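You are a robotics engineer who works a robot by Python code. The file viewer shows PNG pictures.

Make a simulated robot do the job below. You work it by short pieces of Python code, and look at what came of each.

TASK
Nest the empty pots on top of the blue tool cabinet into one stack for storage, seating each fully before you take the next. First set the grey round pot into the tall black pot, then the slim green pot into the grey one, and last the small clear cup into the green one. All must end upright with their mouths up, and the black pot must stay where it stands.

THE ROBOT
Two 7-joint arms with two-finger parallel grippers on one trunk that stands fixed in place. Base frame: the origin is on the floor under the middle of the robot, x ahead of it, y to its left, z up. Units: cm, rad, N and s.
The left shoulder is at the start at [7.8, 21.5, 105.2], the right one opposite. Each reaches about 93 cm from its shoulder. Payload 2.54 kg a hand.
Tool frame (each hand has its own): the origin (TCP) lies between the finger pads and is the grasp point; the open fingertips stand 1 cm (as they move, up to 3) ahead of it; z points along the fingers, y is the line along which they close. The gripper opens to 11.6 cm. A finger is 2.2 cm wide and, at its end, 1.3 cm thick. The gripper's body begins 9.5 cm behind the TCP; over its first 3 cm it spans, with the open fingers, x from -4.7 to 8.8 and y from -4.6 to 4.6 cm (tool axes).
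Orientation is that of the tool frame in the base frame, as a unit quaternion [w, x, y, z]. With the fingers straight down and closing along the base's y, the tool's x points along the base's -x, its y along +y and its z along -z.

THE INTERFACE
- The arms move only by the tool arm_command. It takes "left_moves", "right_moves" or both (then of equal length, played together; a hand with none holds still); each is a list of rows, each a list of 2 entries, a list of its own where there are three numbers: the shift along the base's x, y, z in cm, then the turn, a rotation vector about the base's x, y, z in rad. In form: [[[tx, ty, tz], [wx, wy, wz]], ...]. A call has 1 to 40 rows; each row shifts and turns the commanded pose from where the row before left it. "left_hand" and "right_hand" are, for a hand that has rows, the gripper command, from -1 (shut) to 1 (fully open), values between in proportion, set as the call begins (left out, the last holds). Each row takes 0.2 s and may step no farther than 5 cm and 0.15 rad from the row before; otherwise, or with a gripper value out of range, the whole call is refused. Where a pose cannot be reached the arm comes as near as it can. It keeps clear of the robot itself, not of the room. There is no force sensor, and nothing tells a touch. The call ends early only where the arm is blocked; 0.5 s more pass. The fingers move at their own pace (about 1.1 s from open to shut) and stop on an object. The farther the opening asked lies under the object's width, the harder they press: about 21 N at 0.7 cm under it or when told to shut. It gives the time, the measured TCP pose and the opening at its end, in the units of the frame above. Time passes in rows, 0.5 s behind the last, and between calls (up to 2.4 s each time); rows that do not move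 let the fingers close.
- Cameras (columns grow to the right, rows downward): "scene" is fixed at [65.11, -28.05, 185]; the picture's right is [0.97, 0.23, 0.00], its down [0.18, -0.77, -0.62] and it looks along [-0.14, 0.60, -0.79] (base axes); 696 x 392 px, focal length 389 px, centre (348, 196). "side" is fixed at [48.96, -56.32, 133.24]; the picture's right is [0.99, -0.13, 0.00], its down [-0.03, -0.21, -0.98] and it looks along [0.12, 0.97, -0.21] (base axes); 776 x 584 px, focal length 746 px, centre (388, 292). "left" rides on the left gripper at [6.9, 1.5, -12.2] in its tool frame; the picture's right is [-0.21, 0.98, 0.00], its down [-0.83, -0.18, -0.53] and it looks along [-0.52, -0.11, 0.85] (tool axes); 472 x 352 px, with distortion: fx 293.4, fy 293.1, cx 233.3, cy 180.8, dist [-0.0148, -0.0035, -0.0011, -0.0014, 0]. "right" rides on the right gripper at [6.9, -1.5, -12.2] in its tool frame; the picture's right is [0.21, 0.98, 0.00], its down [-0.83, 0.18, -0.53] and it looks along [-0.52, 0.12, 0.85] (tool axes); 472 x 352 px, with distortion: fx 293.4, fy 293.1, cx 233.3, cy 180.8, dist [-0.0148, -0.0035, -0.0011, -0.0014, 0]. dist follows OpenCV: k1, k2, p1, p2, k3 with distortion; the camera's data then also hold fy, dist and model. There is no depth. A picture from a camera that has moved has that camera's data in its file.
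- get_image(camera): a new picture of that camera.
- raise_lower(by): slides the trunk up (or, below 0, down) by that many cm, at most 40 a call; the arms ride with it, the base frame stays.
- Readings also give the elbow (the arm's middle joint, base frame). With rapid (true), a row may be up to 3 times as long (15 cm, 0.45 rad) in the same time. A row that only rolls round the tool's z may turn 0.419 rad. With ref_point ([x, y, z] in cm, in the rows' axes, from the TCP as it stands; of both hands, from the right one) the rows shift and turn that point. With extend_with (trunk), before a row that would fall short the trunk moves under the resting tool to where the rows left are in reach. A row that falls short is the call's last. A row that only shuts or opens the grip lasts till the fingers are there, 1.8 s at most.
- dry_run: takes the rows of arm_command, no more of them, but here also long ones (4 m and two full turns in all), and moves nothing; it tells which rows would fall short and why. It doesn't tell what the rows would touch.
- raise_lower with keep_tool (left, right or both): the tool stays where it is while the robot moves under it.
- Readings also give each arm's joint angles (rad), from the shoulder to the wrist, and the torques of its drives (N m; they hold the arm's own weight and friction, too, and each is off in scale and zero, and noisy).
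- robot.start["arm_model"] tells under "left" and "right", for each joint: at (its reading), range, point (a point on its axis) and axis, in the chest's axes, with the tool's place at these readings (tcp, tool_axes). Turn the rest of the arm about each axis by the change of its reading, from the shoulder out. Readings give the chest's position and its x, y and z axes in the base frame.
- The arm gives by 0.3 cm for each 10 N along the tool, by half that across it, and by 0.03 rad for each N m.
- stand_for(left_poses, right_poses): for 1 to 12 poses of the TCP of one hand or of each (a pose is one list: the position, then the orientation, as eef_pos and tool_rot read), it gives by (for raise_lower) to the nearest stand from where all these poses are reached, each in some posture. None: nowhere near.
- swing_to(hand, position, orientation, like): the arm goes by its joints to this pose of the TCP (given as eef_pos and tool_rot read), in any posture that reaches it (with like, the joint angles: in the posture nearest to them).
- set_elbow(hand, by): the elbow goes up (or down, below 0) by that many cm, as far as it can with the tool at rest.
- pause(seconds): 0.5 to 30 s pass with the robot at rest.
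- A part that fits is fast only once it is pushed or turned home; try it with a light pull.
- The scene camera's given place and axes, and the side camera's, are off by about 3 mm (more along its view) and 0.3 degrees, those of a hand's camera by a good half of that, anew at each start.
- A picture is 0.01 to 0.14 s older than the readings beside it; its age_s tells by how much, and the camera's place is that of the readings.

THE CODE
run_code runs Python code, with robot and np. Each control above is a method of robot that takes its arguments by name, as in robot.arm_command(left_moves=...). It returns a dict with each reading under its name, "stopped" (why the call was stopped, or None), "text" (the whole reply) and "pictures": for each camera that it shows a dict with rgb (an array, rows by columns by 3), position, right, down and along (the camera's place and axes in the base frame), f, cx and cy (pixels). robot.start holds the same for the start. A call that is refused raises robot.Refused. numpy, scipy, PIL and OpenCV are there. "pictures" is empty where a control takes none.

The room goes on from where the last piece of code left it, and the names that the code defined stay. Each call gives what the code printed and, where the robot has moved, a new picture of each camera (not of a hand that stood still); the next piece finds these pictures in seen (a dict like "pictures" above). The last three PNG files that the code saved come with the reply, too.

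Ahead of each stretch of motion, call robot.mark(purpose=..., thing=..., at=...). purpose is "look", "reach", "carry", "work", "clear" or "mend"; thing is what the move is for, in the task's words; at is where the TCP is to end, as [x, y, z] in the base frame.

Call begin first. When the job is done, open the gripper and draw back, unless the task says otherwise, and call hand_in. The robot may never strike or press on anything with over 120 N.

Request:
begin()

```text
The code runs in /workdir/runs/start0.
clock: 0.0
left_eef_pos: [25.15, 21.93, 126.73]
left_tool_rot: [0.0, 0.0, 1.0, 0.0]
left_opening: 11.61
left_joint angles: [0.29, 2.56, 0.613, 1.712, -0.298, 2.0, -2.489]
left_joint torques: [1.77, 4.28, 3.72, -5.73, -0.03, -0.01, -0.03]
left_elbow: [0.71, 39.71, 134.33]
right_eef_pos: [33.21, 0.72, 126.7]
right_tool_rot: [0.0, -0.001, 1.0, 0.001]
right_opening: 11.6
right_joint angles: [2.576, 0.258, -1.496, 1.353, -0.609, 2.011, -1.775]
right_joint torques: [10.47, 2.17, 3.36, -4.06, 0.19, -0.15, -0.03]
right_elbow: [25.89, -28.33, 134.07]
trunk travel left (down, up): [-28.9, 0.0]
chest position: [4.75, -0.0, 105.27]
chest axes: [[1.0, 0.0, 0.0], [0.0, 1.0, 0.0], [0.0, 0.0, 1.0]]
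at 0 s; pictures: scene, right, left, side
```

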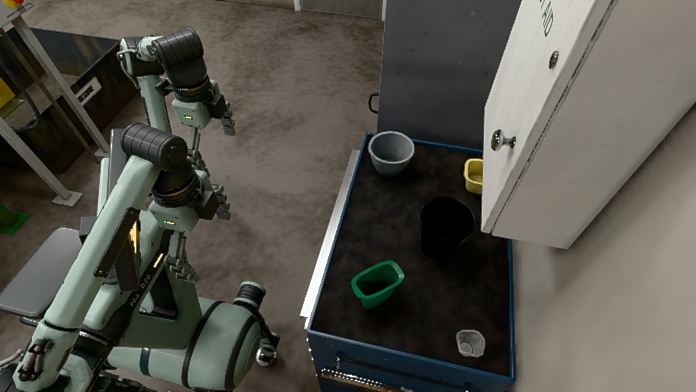

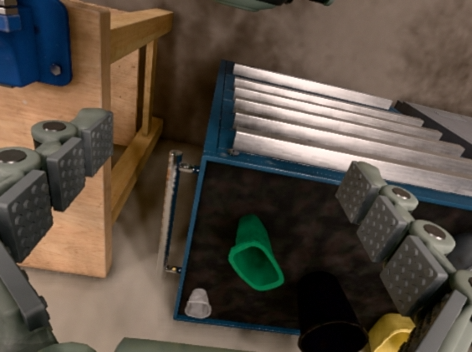

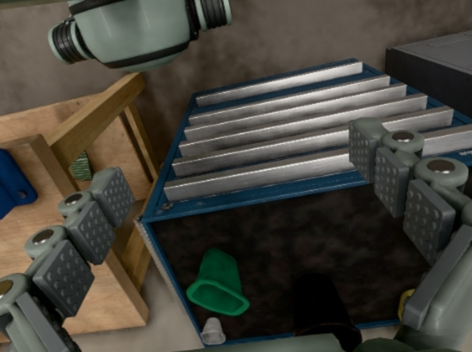

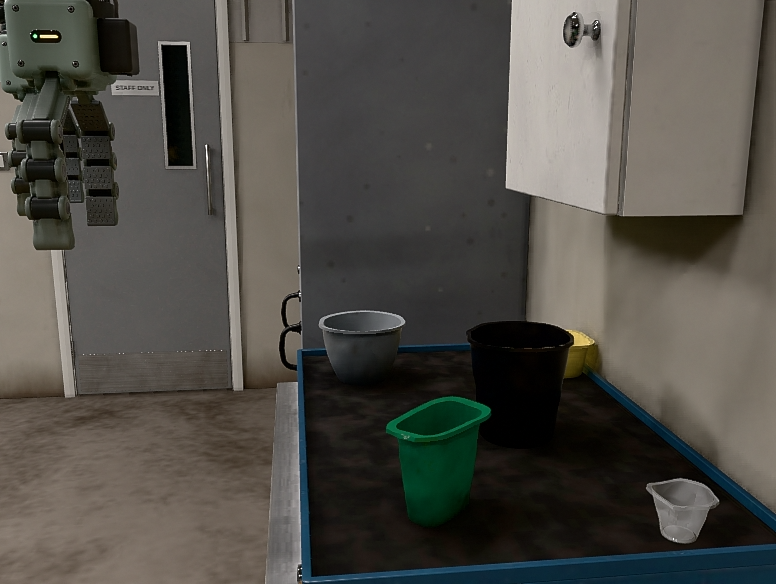

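```python
from PIL import Image
import cv2, json
S=robot.start
print(S.keys())
P=S['pictures']
for k,v in P.items():
    print(k,{a:(b if a!='rgb' else b.shape) for a,b in v.items()})
print(S['arm_model'])
def crop(p,box,s,name,gamma=1.0):
    im=p['rgb'][box[1]:box[3],box[0]:box[2]]
    im=(255*(im/255.)**gamma).astype(np.uint8)
    im=cv2.resize(im,None,fx=s,fy=s,interpolation=cv2.INTER_CUBIC)
    Image.fromarray(im).save(name)
crop(P['scene'],(290,110,540,392),4,'a.png',0.6)
crop(P['side'],(290,290,776,584),3,'b.png',0.6)
```

```text
dict_keys(['stopped', 'text', 'clock', 'left_eef_pos', 'left_tool_rot', 'left_opening', 'left_joint angles', 'left_joint torques', 'left_elbow', 'right_eef_pos', 'right_tool_rot', 'right_opening', 'right_joint angles', 'right_joint torques', 'right_elbow', 'trunk travel left (down, up)', 'chest position', 'chest axes', 'pictures', 'arm_model'])
scene {'position': array([ 65.11, -28.05, 185.  ]), 'right': array([0.9733, 0.2296, 0.    ]), 'down': array([ 0.181 , -0.7672, -0.6154]), 'along': array([-0.1413,  0.5989, -0.7882]), 'f': 388.8, 'cx': 348.0, 'cy': 196.0, 'age_s': 0.076, 'rgb': (392, 696, 3)}
right {'position': array([ 26.37,  -0.82, 139.12]), 'right': array([-2.131e-01,  9.771e-01,  2.000e-04]), 'down': array([0.827 , 0.1803, 0.5324]), 'along': array([ 0.5202,  0.1137, -0.8465]), 'f': 293.4, 'cx': 233.3, 'cy': 180.8, 'fy': 293.1, 'dist': array([-0.0148, -0.0035, -0.0011, -0.0014,  0.    ]), 'model': 'radial', 'age_s': 0.035, 'rgb': (352, 472, 3)}
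left {'position': array([ 18.16,  23.38, 138.79]), 'right': array([ 0.2149,  0.9766, -0.0014]), 'down': array([ 0.8253, -0.1808,  0.535 ]), 'along': array([ 0.5223, -0.1161, -0.8449]), 'f': 293.4, 'cx': 233.3, 'cy': 180.8, 'fy': 293.1, 'dist': array([-0.0148, -0.0035, -0.0011, -0.0014,  0.    ]), 'model': 'radial', 'age_s': 0.042, 'rgb': (352, 472, 3)}
side {'position': array([ 48.96, -56.32, 133.24]), 'right': array([ 0.9919, -0.1268,  0.    ]), 'down': array([-0.0268, -0.2096, -0.9774]), 'along': array([ 0.1239,  0.9695, -0.2113]), 'f': 746.1, 'cx': 388.0, 'cy': 292.0, 'age_s': 0.075, 'rgb': (584, 776, 3)}
{'left': {'at': [0.28938, 2.56005, 0.61174, 1.71217, -0.29828, 2.00032, -2.48814], 'range': [[-1.15192, 2.96706], [-0.40143, 2.56563], [-2.56563, 2.56563], [0.03491, 2.51327], [-2.86234, 2.86234], [-2.00713, 2.00713], [-3.00197, 3.00197]], 'point': [[3.0, 15.06, 0.0], [3.0, 21.5, 0.0], [0.5, 27.27, 8.41], [-3.95, 39.77, 29.1], [3.62, 34.71, 35.38], [20.29, 21.93, 45.04], [20.3, 21.93, 39.54]], 'axis': [[0.0, -1.0, 0.0], [0.9584, 0.0, 0.2853], [0.2384, -0.5493, -0.8009], [0.6787, 0.6841, -0.2672], [-0.7213, 0.5525, -0.4177], [0.6082, 0.7938, -0.0002], [-0.0009, 0.001, 1.0]], 'slides': [False, False, False, False, False, False, False], 'tcp': [20.31, 21.91, 21.54], 'tool_axes': [[-1.0, 0.0004, -0.0009], [0.0004, 1.0, -0.001], [0.0009, -0.001, -1.0]]}, 'right': {'at': [2.57628, 0.25796, -1.4961, 1.35211, -0.60929, 2.00992, -1.775], 'range': [[-1.15192, 2.96706], [-0.40143, 2.56563], [-2.56563, 2.56563], [0.03491, 2.51327], [-2.86234, 2.86234], [-2.00713, 2.00713], [-3.00197, 3.00197]], 'point': [[3.0, -15.06, 0.0], [3.0, -21.5, 0.0], [8.44, -24.18, 8.57], [21.28, -28.5, 29.09], [24.26, -19.78, 35.2], [28.51, 0.7, 45.05], [28.51, 0.71, 39.55]], 'axis': [[0.0, -1.0, 0.0],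 [0.8444, 0.0, -0.5357], [0.5179, -0.2551, 0.8165], [-0.8523, -0.0721, 0.5181], [0.1839, 0.8859, 0.4258], [-0.9792, 0.203, 0.0004], [-0.0003, 0.0008, -1.0]], 'slides': [False, False, False, False, False, False, False], 'tcp': [28.5, 0.72, 21.55], 'tool_axes': [[-1.0, 0.0003, 0.0003], [0.0003, 1.0, 0.0008], [-0.0003, 0.0008, -1.0]]}}
at 0 s; pictures: a.png, b.png
```

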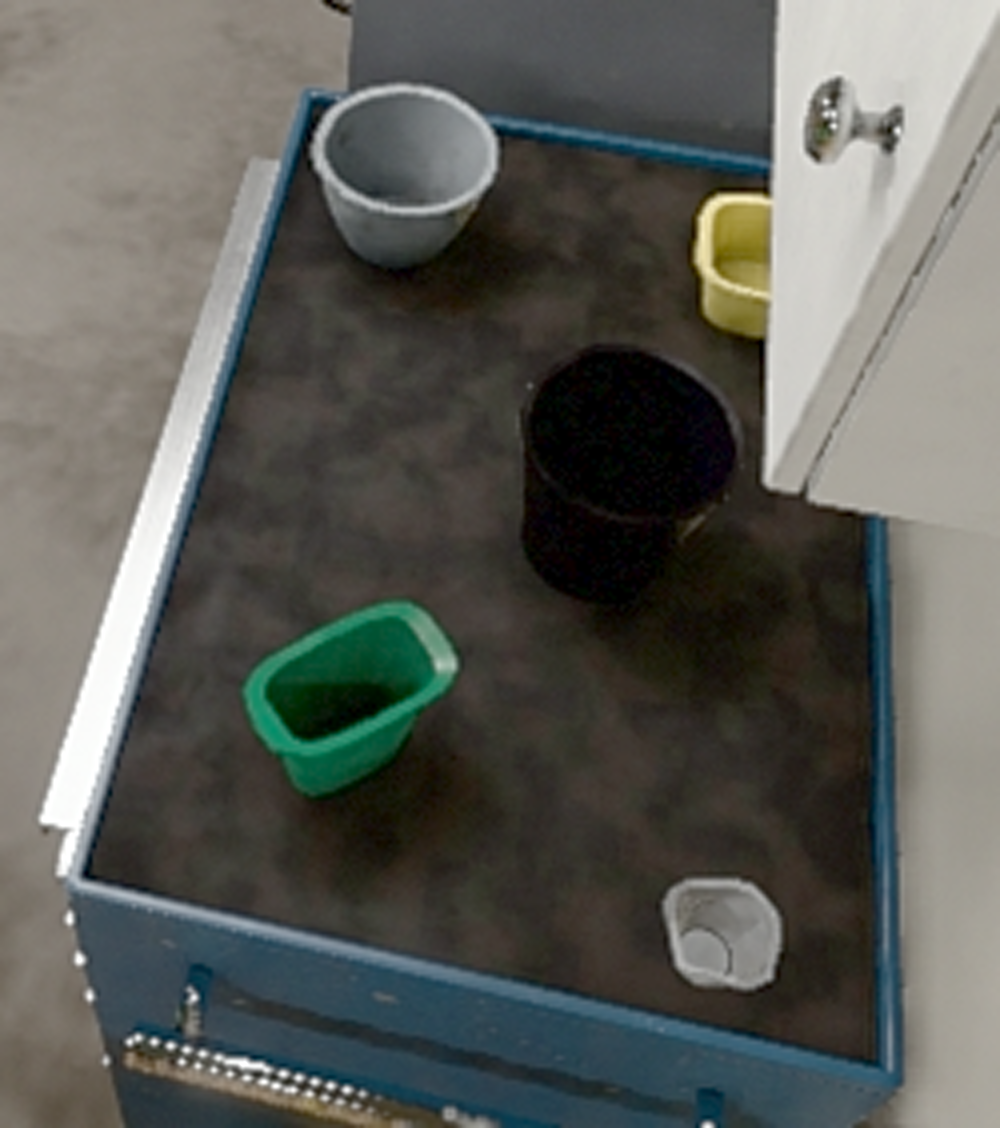

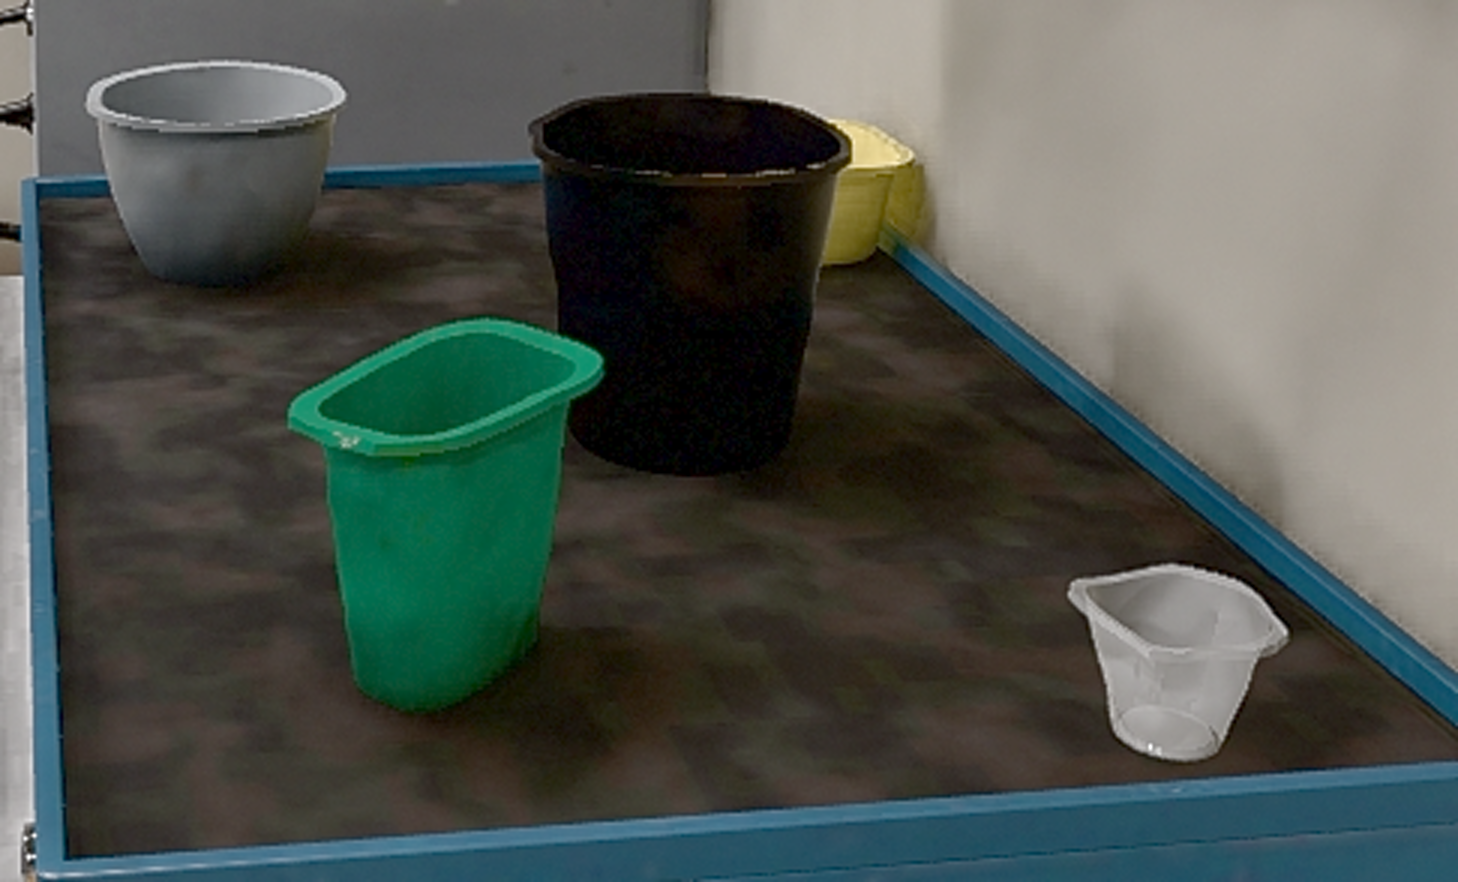

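```python
def avg(cam,n=6):
    ims=[]
    for i in range(n):
        r=robot.get_image(camera=cam); p=r['pictures'][cam]; ims.append(p['rgb'].astype(float))
    p=dict(p); p['rgb']=np.mean(ims,0)
    return p
A={c:avg(c) for c in ['scene','side','left','right']}
def ray(p,u,v):
    if 'dist' in p:
        K=np.array([[p['f'],0,p['cx']],[0,p['fy'],p['cy']],[0,0,1]])
        x,y=cv2.undistortPoints(np.array([[[u,v]]],float),K,np.array(p['dist']))[0,0]
    else:
        x=(u-p['cx'])/p['f']; y=(v-p['cy'])/p['f']
    d=x*np.array(p['right'])+y*np.array(p['down'])+np.array(p['along'])
    return np.array(p['position']),d/np.linalg.norm(d)
def proj(p,X):
    X=np.atleast_2d(X)-p['position']
    x=X@p['right'];y=X@p['down'];z=X@p['along']
    x=x/z;y=y/z
    if 'dist' in p:
        k1,k2,p1,p2,k3=p['dist'];r2=x*x+y*y
        c=1+k1*r2+k2*r2*r2
        x,y=x*c+2*p1*x*y+p2*(r2+2*x*x),y*c+p1*(r2+2*y*y)+2*p2*x*y
        return np.c_[x*p['f']+p['cx'],y*p['fy']+p['cy']]
    return np.c_[x*p['f']+p['cx'],y*p['f']+p['cy']]
def atz(p,u,v,z):
    o,d=ray(p,u,v); return o+d*(z-o[2])/d[2]
def tri(*obs):
    M=np.zeros((3,3));b=np.zeros(3)
    for p,u,v in obs:
        o,d=ray(p,u,v);Q=np.eye(3)-np.outer(d,d);M+=Q;b+=Q@o
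    X=np.linalg.solve(M,b)
    return X.round(2),[np.round(proj(p,X)[0]-[u,v],1) for p,u,v in obs]
def gcrop(p,box,s,name,gamma=0.6,step=10,curves=(),gain=1.0):
    im=p['rgb'][box[1]:box[3],box[0]:box[2]]
    im=np.clip(255*(np.clip(im*gain,0,255)/255.)**gamma,0,255).astype(np.uint8)
    im=cv2.resize(im,None,fx=s,fy=s,interpolation=cv2.INTER_CUBIC)
    im=np.ascontiguousarray(im)
    T=lambda u,v:(int(round((u-box[0]+.5)*s-.5)),int(round((v-box[1]+.5)*s-.5)))
    if step:
        for u in range(-(-box[0]//step)*step,box[2],step):
            x,_=T(u,0);cv2.line(im,(x,0),(x,8),(255,255,0),1);cv2.putText(im,str(u),(x-12,20),0,0.4,(255,255,0),1)
        for v in range(-(-box[1]//step)*step,box[3],step):
            _,y=T(0,v);cv2.line(im,(0,y),(8,y),(255,255,0),1);cv2.putText(im,str(v),(10,y+4),0,0.4,(255,255,0),1)
        for u in range(-(-box[0]//step)*step,box[2],step):
            for v in range(-(-box[1]//step)*step,box[3],step):
                cv2.circle(im,T(u,v),1,(255,255,0),-1)
    for C,col in curves:
        for u,v in proj(p,C): cv2.circle(im,T(u,v),1,col,-1)
    if name: Image.fromarray(im).save(name)
    return im
gcrop(A['scene'],(355,120,495,270),7,'a.png',0.5)
gcrop(A['side'],(290,295,610,460),4,'b.png',0.5)
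gcrop(A['right'],(160,140,430,352),4,'c.png',0.5)
```

```text
at 0 s; pictures: a.png, b.png, c.png
```

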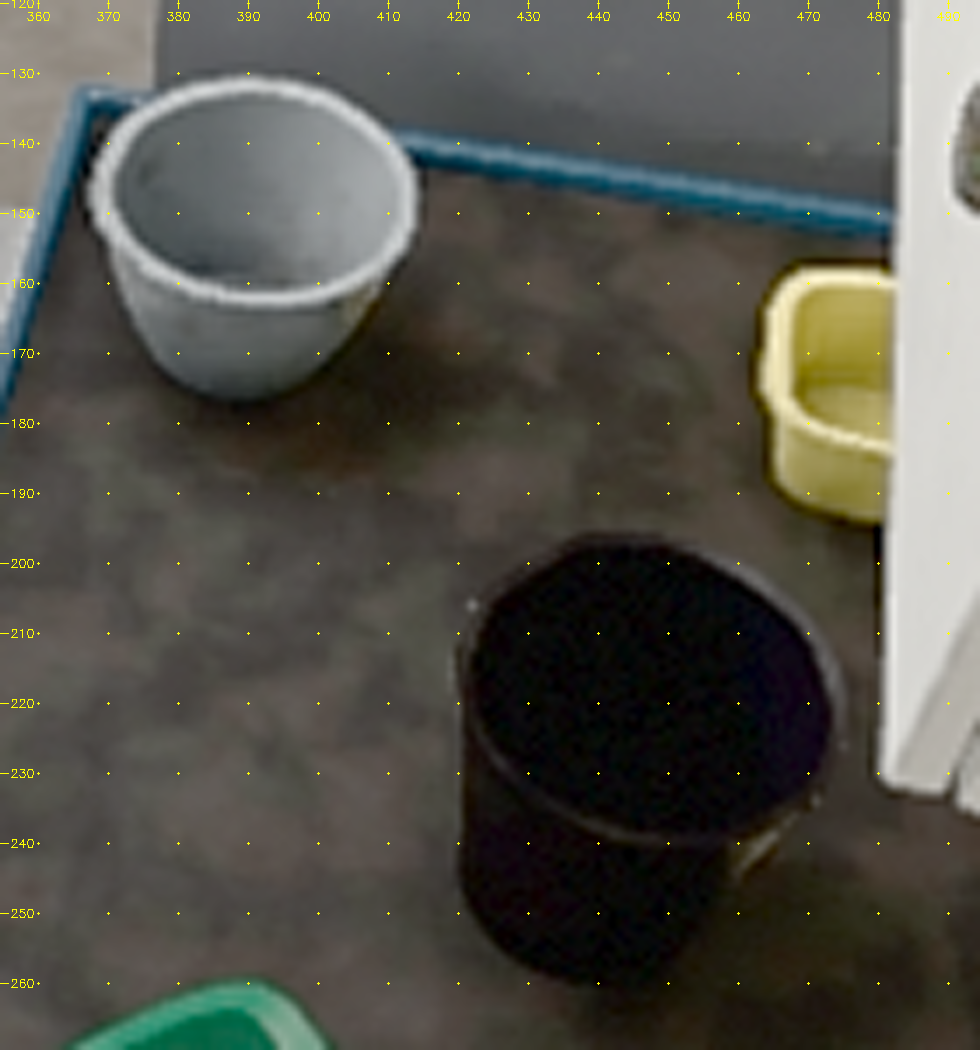

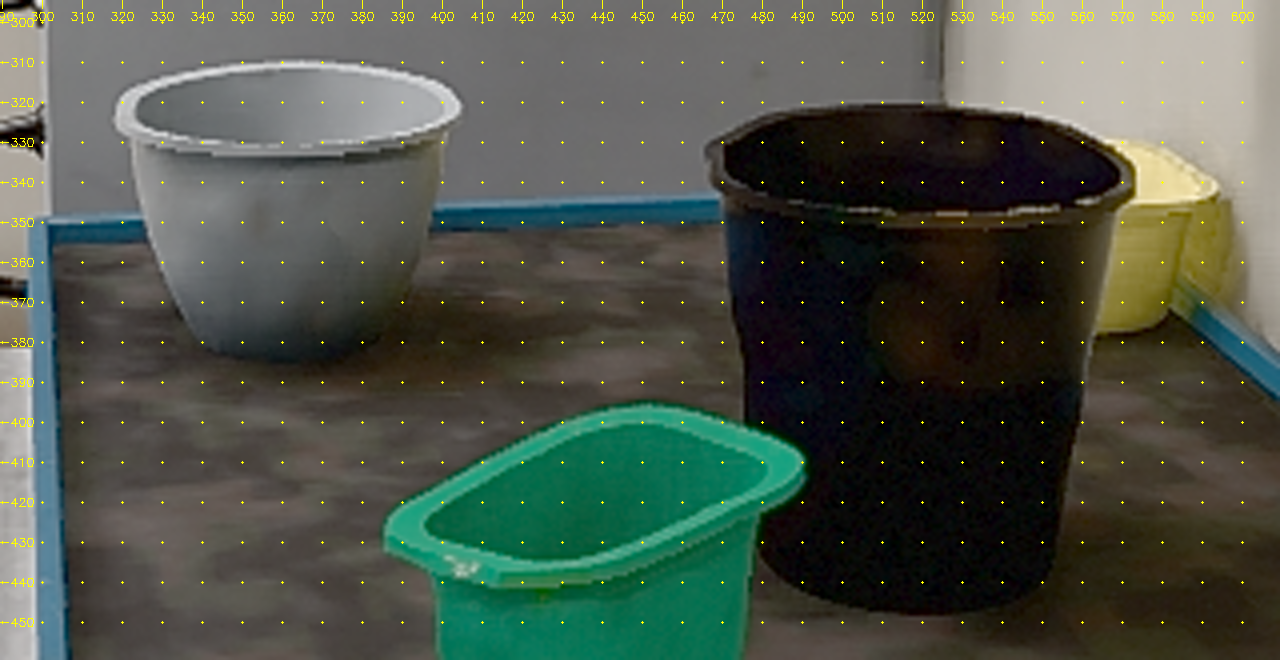

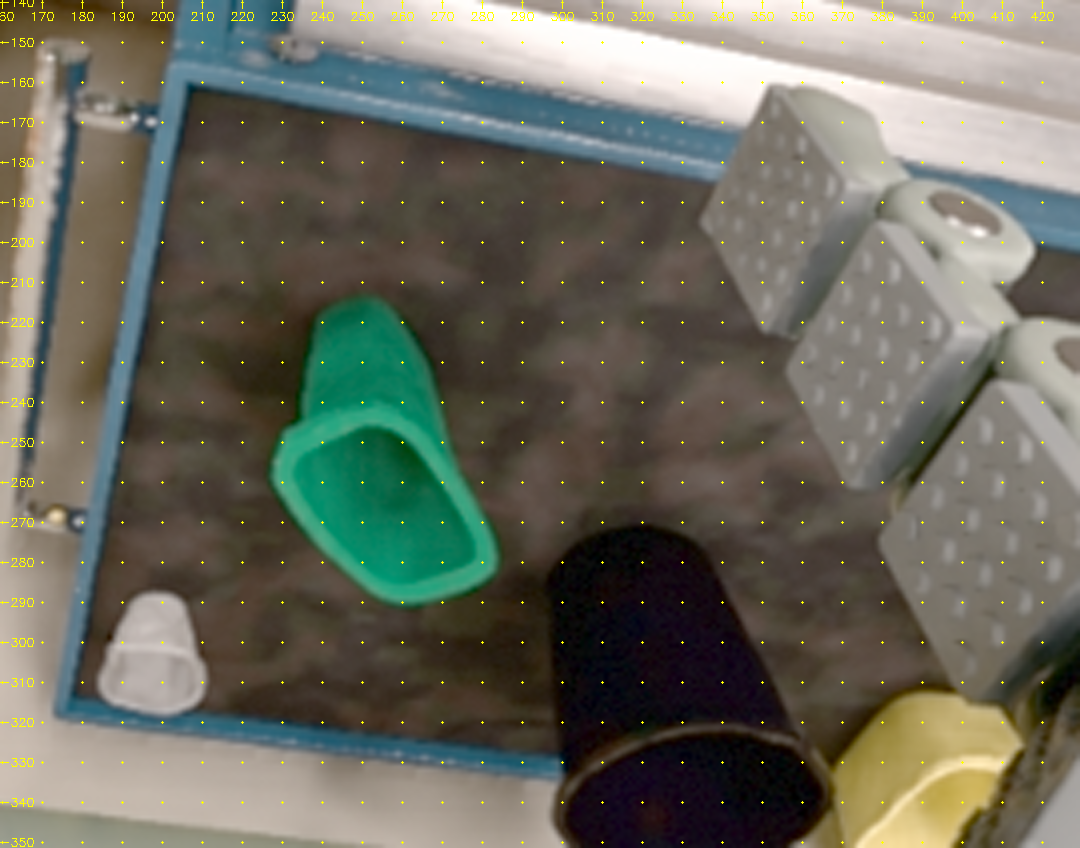

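```python
gcrop(A['scene'],(295,250,525,392),6,'a.png',0.6)
gcrop(A['side'],(370,385,776,584),3,'b.png',0.6)
gcrop(A['left'],(130,190,430,352),4,'c.png',0.5)
sc,sd,L,R=A['scene'],A['side'],A['left'],A['right']
print('farleft',tri((sc,367,132.5),(sd,298.5,349.5)))
print('cupboard lower near front',tri((sc,481,231),(sd,612,214)))
print('cupboard lower far front',tri((sc,485,107),(sd,506,187)))
print('knob',tri((sc,497,140),(sd,572,29)))
print('grey',tri((sc,390.8,147),(sd,361.5,321.5)))
print('black',tri((sc,447,218),(sd,519,334.5)))
```

```text
farleft (array([49.33, 66.03, 97.03]), [array([-0., -0.]), array([0., 0.])])
cupboard lower near front (array([ 80.23,  14.93, 125.13]), [array([2. , 1.3]), array([-4.3, -0.4])])
cupboard lower far front (array([ 80.02,  50.95, 125.18]), [array([0.5, 0.2]), array([-0.8, -0.1])])
knob (array([ 77.35,  19.58, 143.23]), [array([-0.2, -0.1]), array([0.4, 0. ])])
grey (array([ 58.79,  53.12, 104.94]), [array([0.3, 0.1]), array([-0.7, -0.1])])
black (array([ 75.9 ,  28.65, 108.99]), [array([0., 0.]), array([-0., -0.])])
at 0 s; pictures: a.png, b.png, c.png
```

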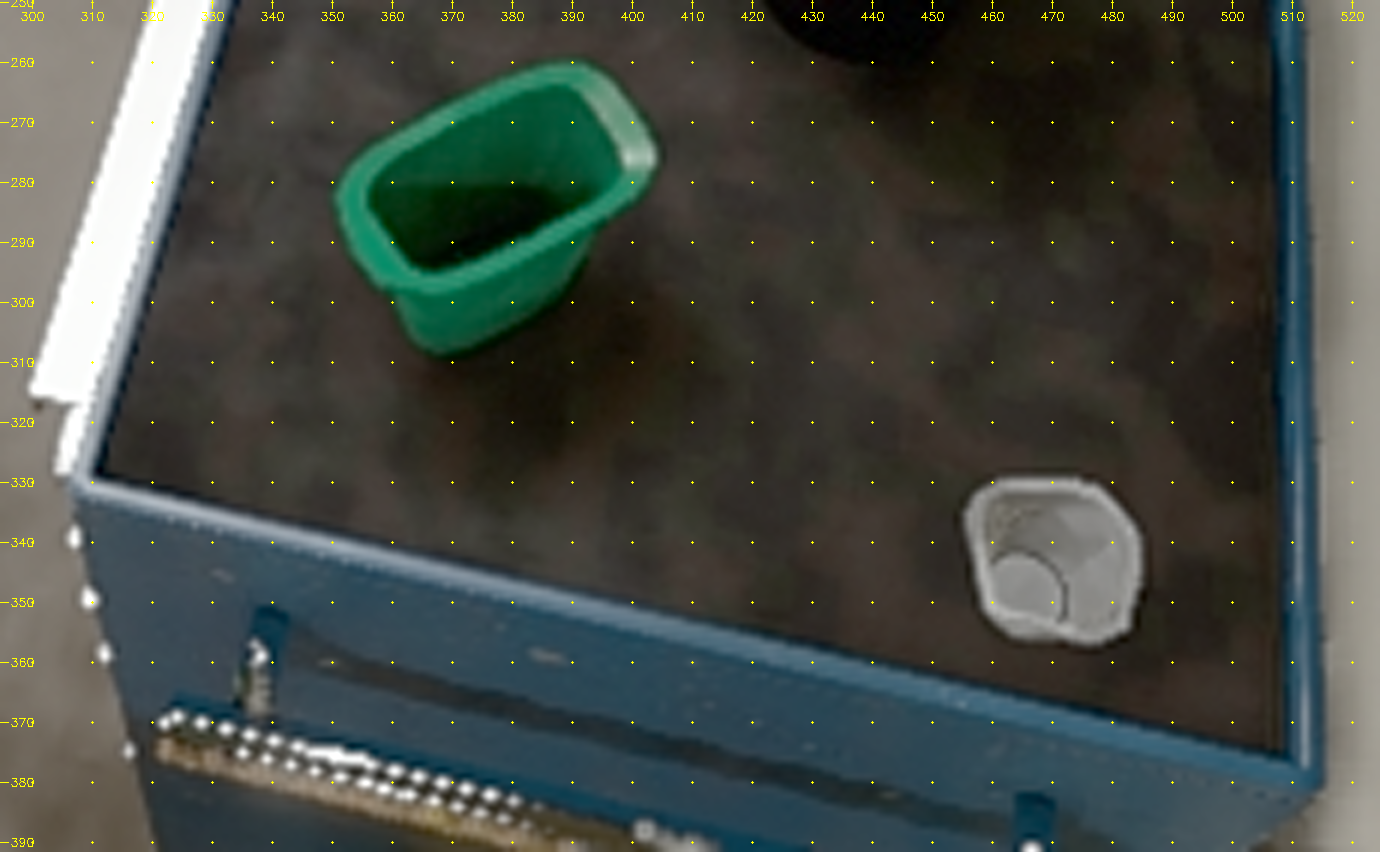

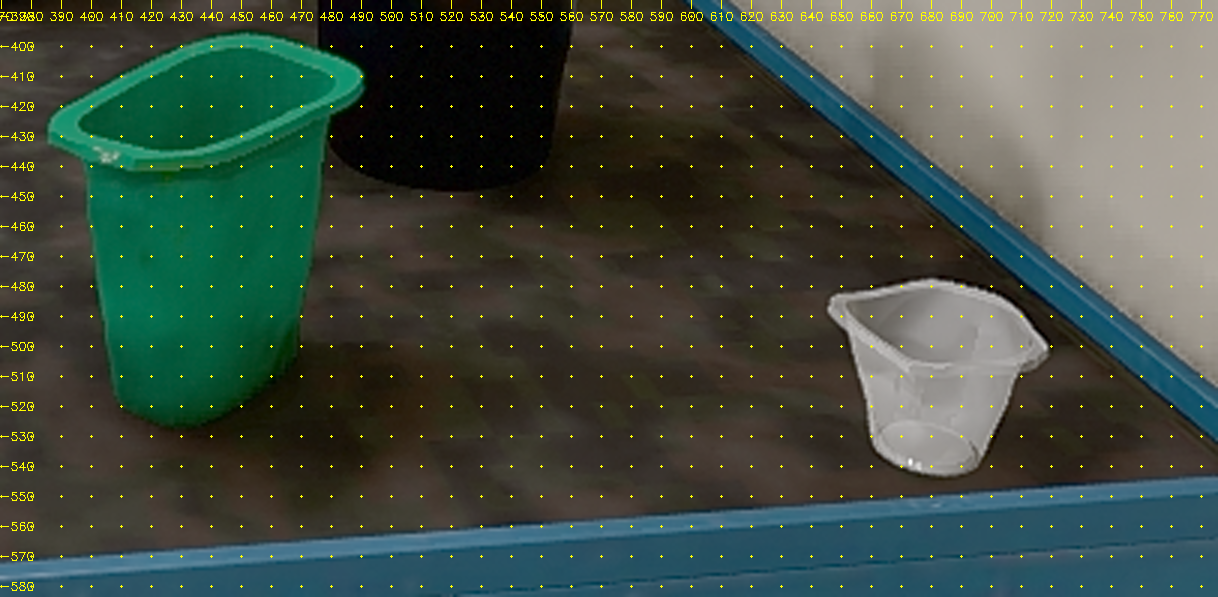

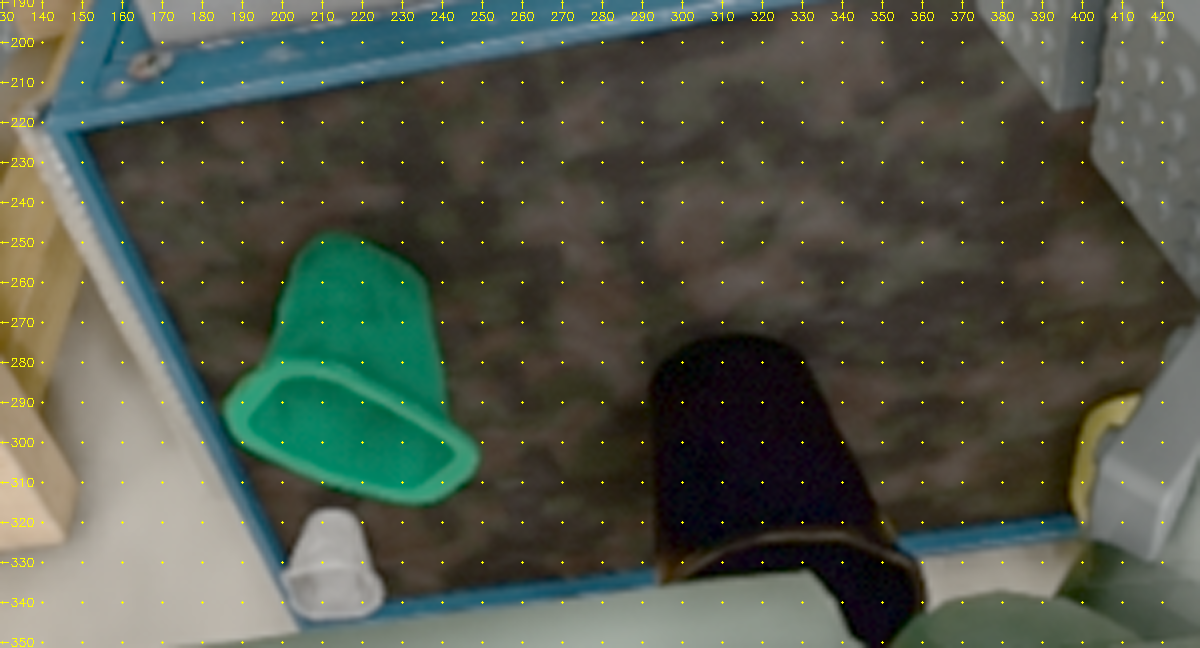

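```python
def ortho(p,c,z,half=9,s=25,gamma=0.55):
    n=int(2*half*s)
    g=(np.arange(n)+.5)/s-half
    X,Y=np.meshgrid(c[0]+g,c[1]-g)
    uv=proj(p,np.c_[X.ravel(),Y.ravel(),np.full(X.size,z)]).astype(np.float32)
    im=cv2.remap(p['rgb'].astype(np.float32),uv[:,0].reshape(n,n),uv[:,1].reshape(n,n),cv2.INTER_CUBIC)
    im=np.ascontiguousarray((255*(np.clip(im,0,255)/255)**gamma).astype(np.uint8))
    for x in range(int(np.ceil(c[0]-half)),int(c[0]+half)+1):
        for y in range(int(np.ceil(c[1]-half)),int(c[1]+half)+1):
            cv2.circle(im,(int((x-c[0]+half)*s),int((c[1]-y+half)*s)),1,(255,255,0),-1)
    for x in range(int(np.ceil(c[0]-half)),int(c[0]+half)+1):
        if x%2==0: cv2.putText(im,str(x),(int((x-c[0]+half)*s)-8,12),0,0.4,(255,255,0),1)
    for y in range(int(np.ceil(c[1]-half)),int(c[1]+half)+1):
        if y%2==0: cv2.putText(im,str(y),(2,int((c[1]-y+half)*s)+4),0,0.4,(255,255,0),1)
    return im
print('nearleft',tri((sc,308,330.5),(R,202.5,156),(L,143,220)))
print('nearright',tri((sc,513,379.5),(R,173.5,317.5)))
print('green',tri((sc,377.5,279),(sd,438.5,417),(R,255.5,265.5),(L,217.5,297.5)))
print('cup',tri((sc,470.5,343),(sd,682,492.5),(R,197.5,309),(L,212.5,336.5)))
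print('cup bottom',tri((sc,465.5,349),(sd,679,534)))
def sheet(name,rows): Image.fromarray(np.vstack([np.hstack(r) for r in rows])).save(name)
sheet('a.png',[[ortho(p,(58.8,53.1),104.94) for p in (sc,sd)],[ortho(p,(75.9,28.65),109) for p in (sc,sd)]])
```

```text
nearleft (array([49.2 , -0.82, 96.38]), [array([-0.6,  0.8]), array([1. , 1.1]), array([-0.1, -0.3])])
nearright (array([94.35, -0.79, 96.54]), [array([-0.2,  0.7]), array([0.5, 0.3])])
green (array([ 62.45,  10.84, 105.77]), [array([-0.9,  0.2]), array([-0.5,  2.6]), array([0.2, 1.1]), array([0.8, 1. ])])
cup (array([ 84.41,   3.8 , 100.  ]), [array([-0.7, -0.7]), array([0.8, 2.2]), array([-0.3, -0.2]), array([0.4, 1. ])])
cup bottom (array([84.38,  3.62, 96.05]), [array([-0.3, -0.2]), array([0.9, 0.2])])
at 0 s; pictures: a.png
```

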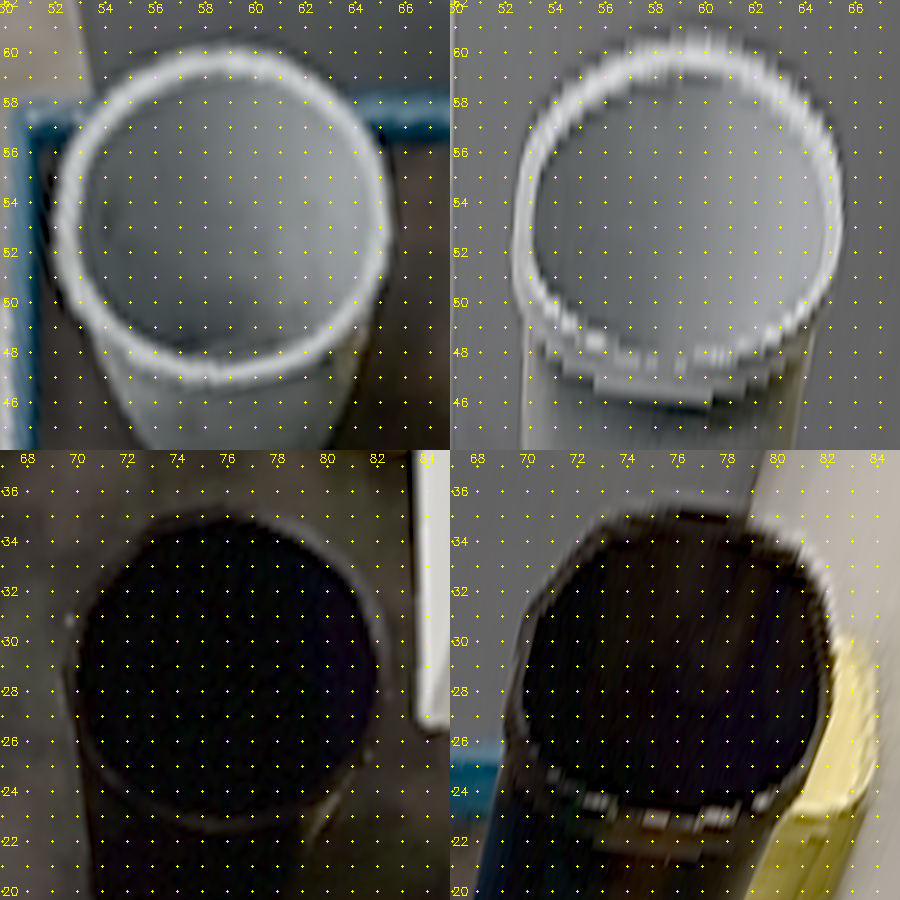

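```python
sheet('a.png',[[ortho(p,(62.5,11),105.8,half=8,s=30) for p in (sc,sd)],[ortho(p,(62.5,11),105.8,half=8,s=30) for p in (R,L)]])
sheet('b.png',[[ortho(p,(84.4,3.8),100.1,half=5,s=45) for p in (sc,sd)],[ortho(p,(84.4,3.8),100.1,half=5,s=45) for p in (R,L)]])
sheet('c.png',[[ortho(p,(75.9,28.65),109,half=9,s=25) for p in (R,L)]])
```

```text
at 0 s; pictures: a.png, b.png, c.png
```

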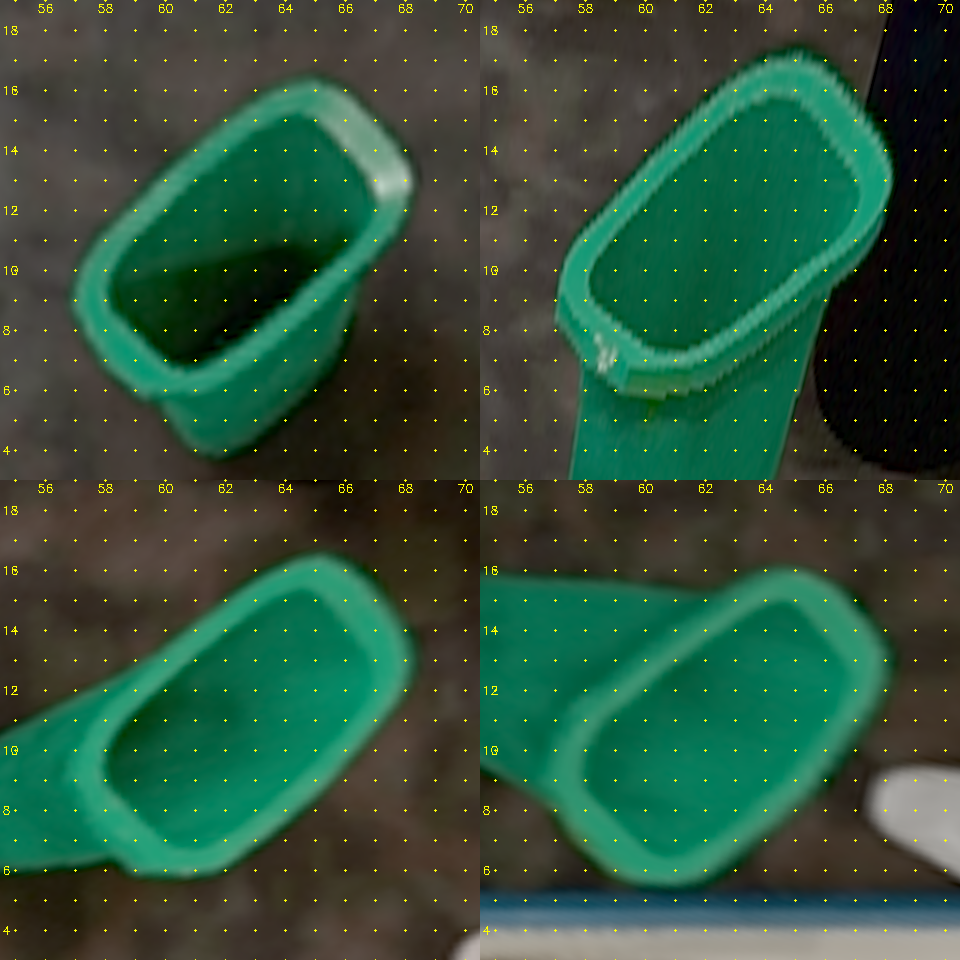

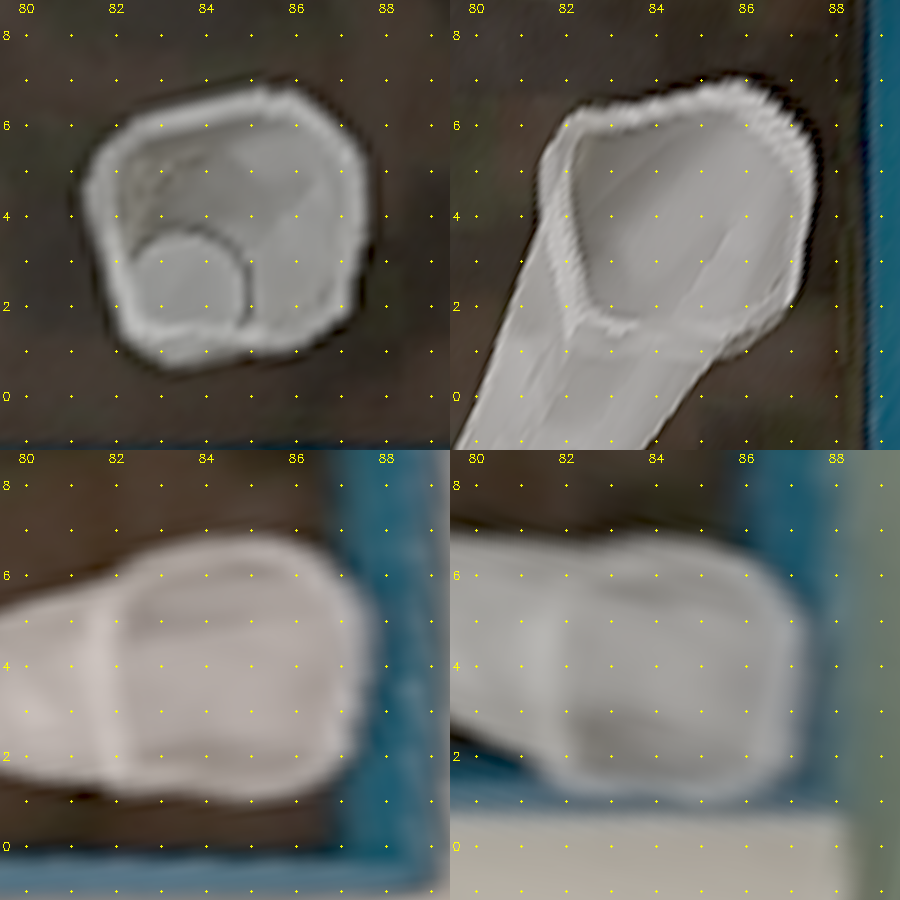

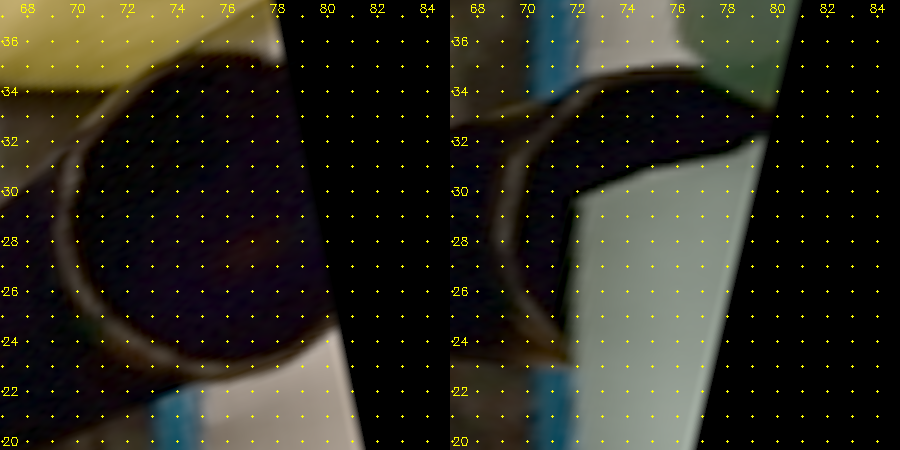

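```python
gcrop(sd,(0,0,170,270),4,'a.png',0.6)
gcrop(sc,(100,20,260,290),4,'b.png',0.6)
gcrop(L,(0,0,472,352),3,'c.png',0.6,step=20)
```

```text
at 0 s; pictures: a.png, b.png, c.png
```

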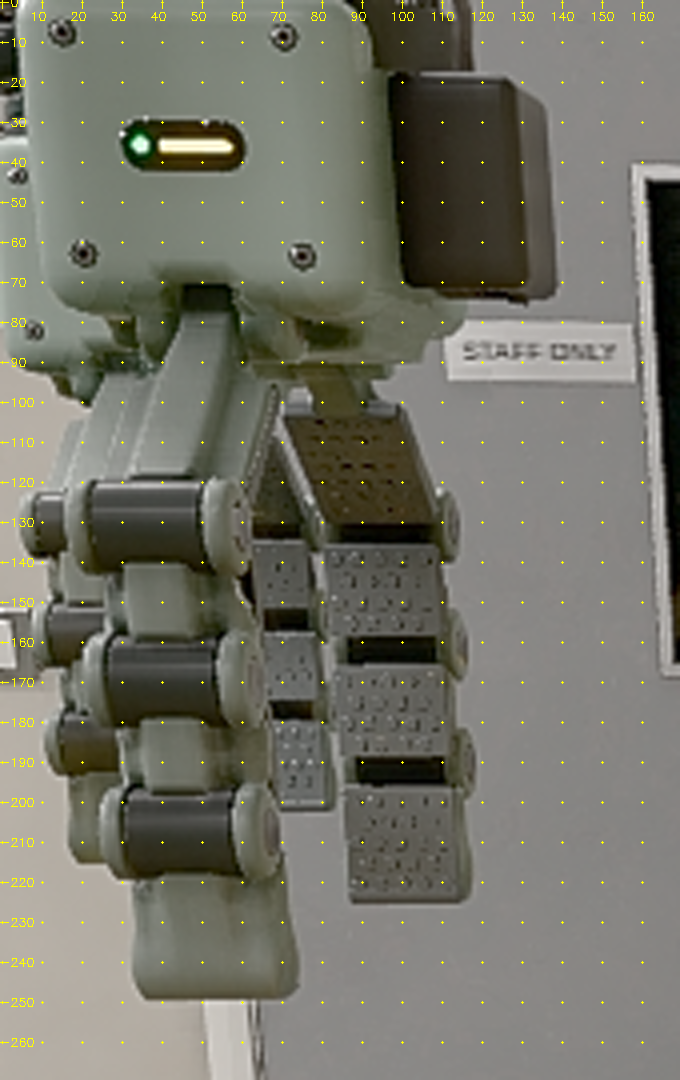

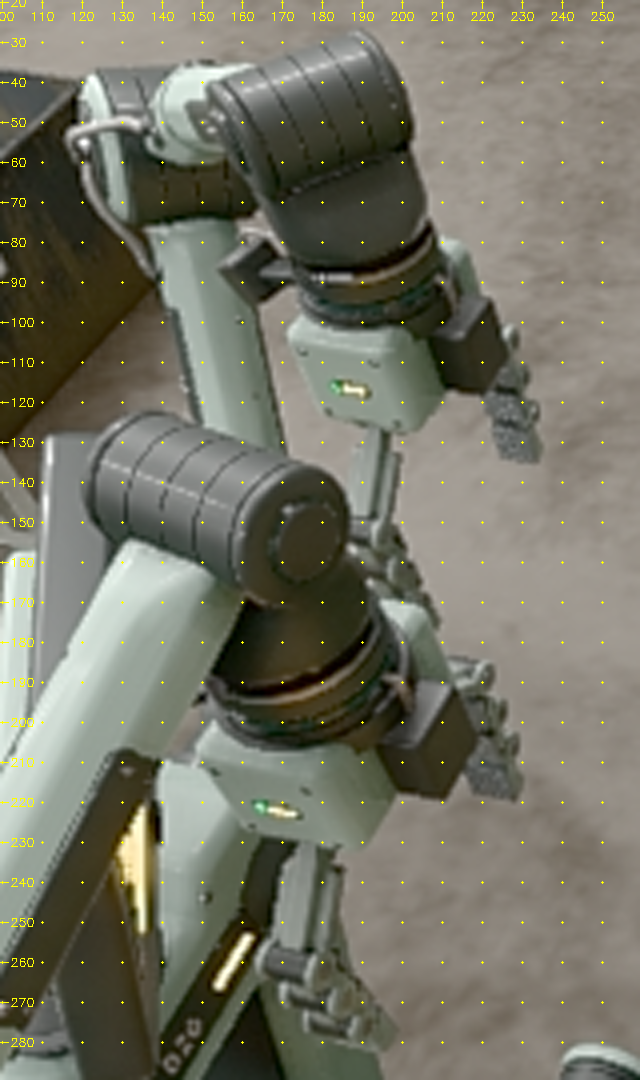

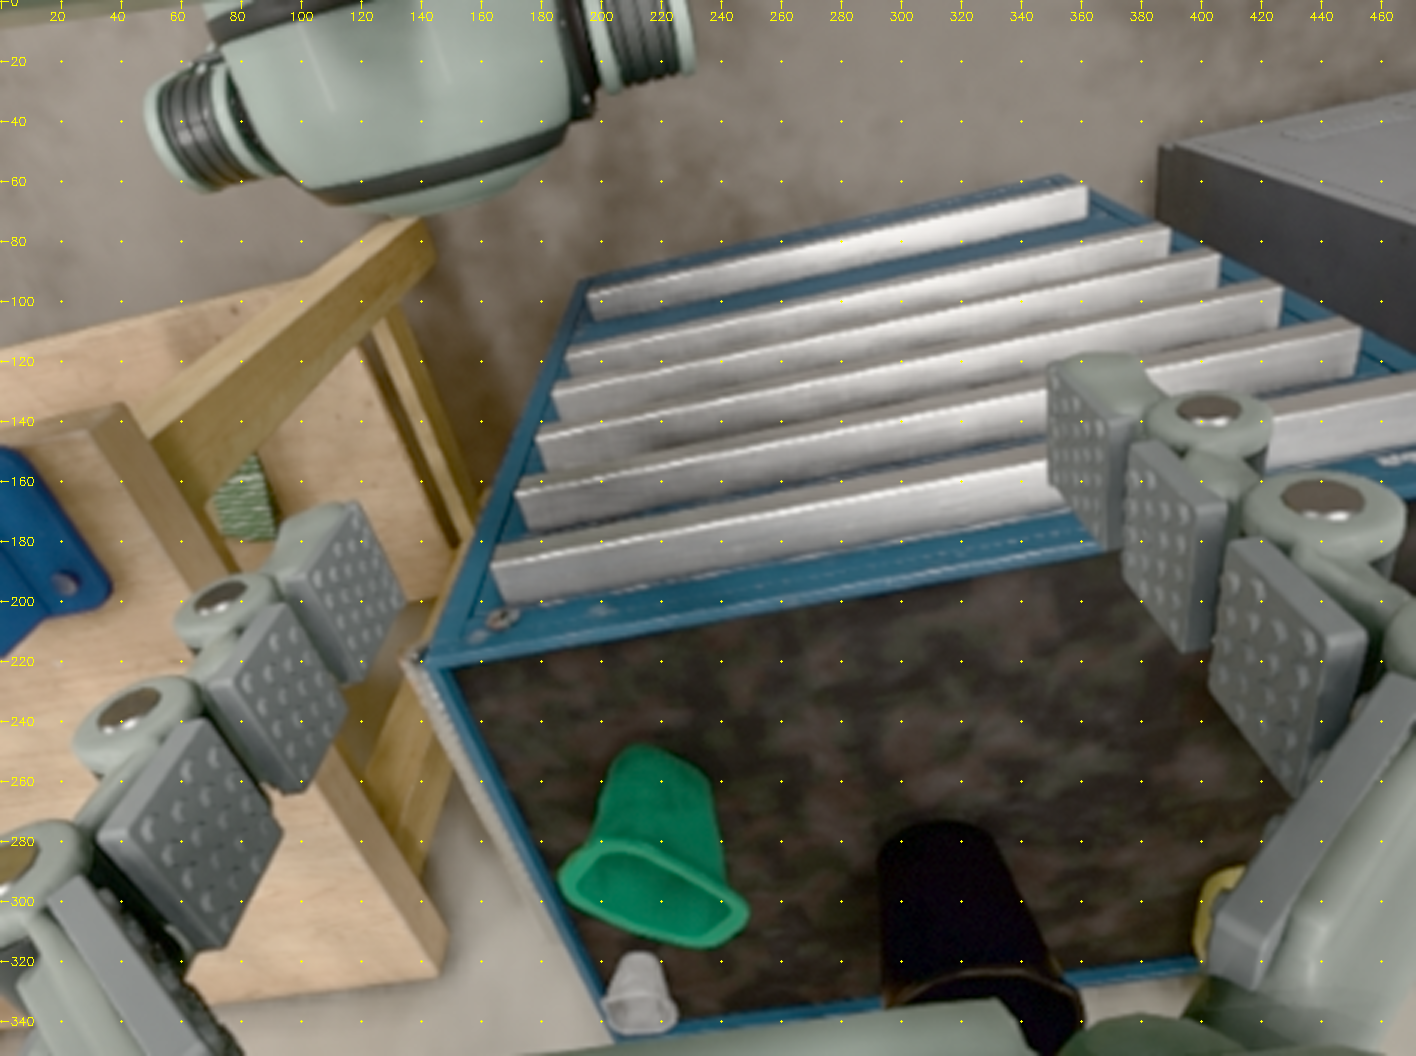

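```python
def edge1d(p,v,u0,u1):
    row=p['rgb'][v,u0:u1+1].astype(float)**0.6
    g=np.linalg.norm(np.diff(row,axis=0),axis=1); i=int(np.argmax(g))
    lo,hi=max(i-1,0),min(i+2,len(g)); w=g[lo:hi]
    return u0+0.5+(np.arange(lo,hi)*w).sum()/w.sum()
def prof(p,c,pts):
    for v,(ul,ur) in pts:
        out=[]
        for u in (ul,ur):
            ue=edge1d(p,v,int(u-3),int(u+3)); o,d=ray(p,ue,v)
            t=((np.array(c)-o[:2])@d[:2])/(d[:2]@d[:2]); X=o+t*d
            out+= [ue,np.linalg.norm(X[:2]-c),X[2]]
        print(v,np.round(out,2),'R',round((out[1]+out[4])/2,2))
print('grey');prof(sd,np.array([58.8,53.4]),[(v,(np.interp(v,[322,324,329,332,350,360,370,378],[318,318,322,322.3,325,328,332,337]),np.interp(v,[322,324,329,332,350,360,370,378],[405,404,401,400.5,398.5,396,392.5,387]))) for v in [321,322,323,324,330,332,335,338,341,344,356,360,364,368,372,376]])
print('black');prof(sd,np.array([75.9,28.8]),[(v,(np.interp(v,[334,338,346,380,395,430],[465.5,466,470,474.5,476,479]),np.interp(v,[334,340,348,380,395,430],[572,573,568,563,560,554]))) for v in [333,335,337,339,348,352,356,360,365,370,380,390,396,428]])
gcrop(sd,(310,300,420,395),10,'a.png',0.6)
gcrop(sd,(455,310,585,400),10,'b.png',0.45)
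gcrop(sd,(640,470,730,550),12,'c.png',0.8)
```

```text
grey
321 [318.6    6.39 105.08 404.73   6.69 104.96] R 6.54
322 [318.43   6.42 104.93 404.59   6.67 104.81] R 6.54
323 [318.6    6.39 104.77 404.33   6.63 104.65] R 6.51
324 [318.29   6.44 104.61 403.16   6.46 104.49] R 6.45
330 [322.53   5.82 103.65 401.42   6.19 103.54] R 6.01
332 [322.7    5.8  103.33 399.76   5.94 103.22] R 5.87
335 [322.65   5.82 102.86 399.66   5.93 102.74] R 5.87
338 [322.75   5.81 102.39 399.71   5.94 102.27] R 5.87
341 [323.47   5.71 101.91 399.16   5.86 101.79] R 5.78
344 [324.32   5.59 101.43 398.49   5.75 101.31] R 5.67
356 [327.65   5.12  99.5  394.71   5.18  99.39] R 5.15
360 [328.89   4.94  98.86 394.33   5.12  98.74] R 5.03
364 [330.55   4.69  98.2  392.42   4.83  98.09] R 4.76
368 [332.56   4.4   97.55 391.2    4.64  97.45] R 4.52
372 [334.48   4.11  96.89 389.28   4.35  96.8 ] R 4.23
376 [336.51   3.81  96.24 385.99   3.84  96.14] R 3.82
black
333 [465.48   6.45 108.94 570.27   6.1  109.54] R 6.27
335 [467.45   6.2  108.69 572.31   6.35 109.32] R 6.27
337 [467.18   6.23 108.44 573.49   6.5  109.08] R 6.36
339 [466.8    6.27 108.18 573.44   6.5  108.83] R 6.39
348 [470.58   5.78 107.04 568.48   5.98 107.66] R 5.88
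352 [471.21   5.69 106.52 567.52   5.89 107.15] R 5.79
356 [471.24   5.68 106.01 567.37   5.9  106.65] R 5.79
360 [471.52   5.63 105.49 566.45   5.82 106.14] R 5.72
365 [471.47   5.62 104.85 565.46   5.73 105.5 ] R 5.68
370 [472.43   5.49 104.2  564.47   5.65 104.86] R 5.57
380 [474.52   5.2  102.9  561.71   5.38 103.56] R 5.29
390 [475.57   5.04 101.6  560.38   5.29 102.26] R 5.16
396 [475.47   5.03 100.81 560.09   5.29 101.49] R 5.16
428 [478.48   4.55  96.56 554.32   4.79  97.26] R 4.67
at 0 s; pictures: a.png, b.png, c.png
```

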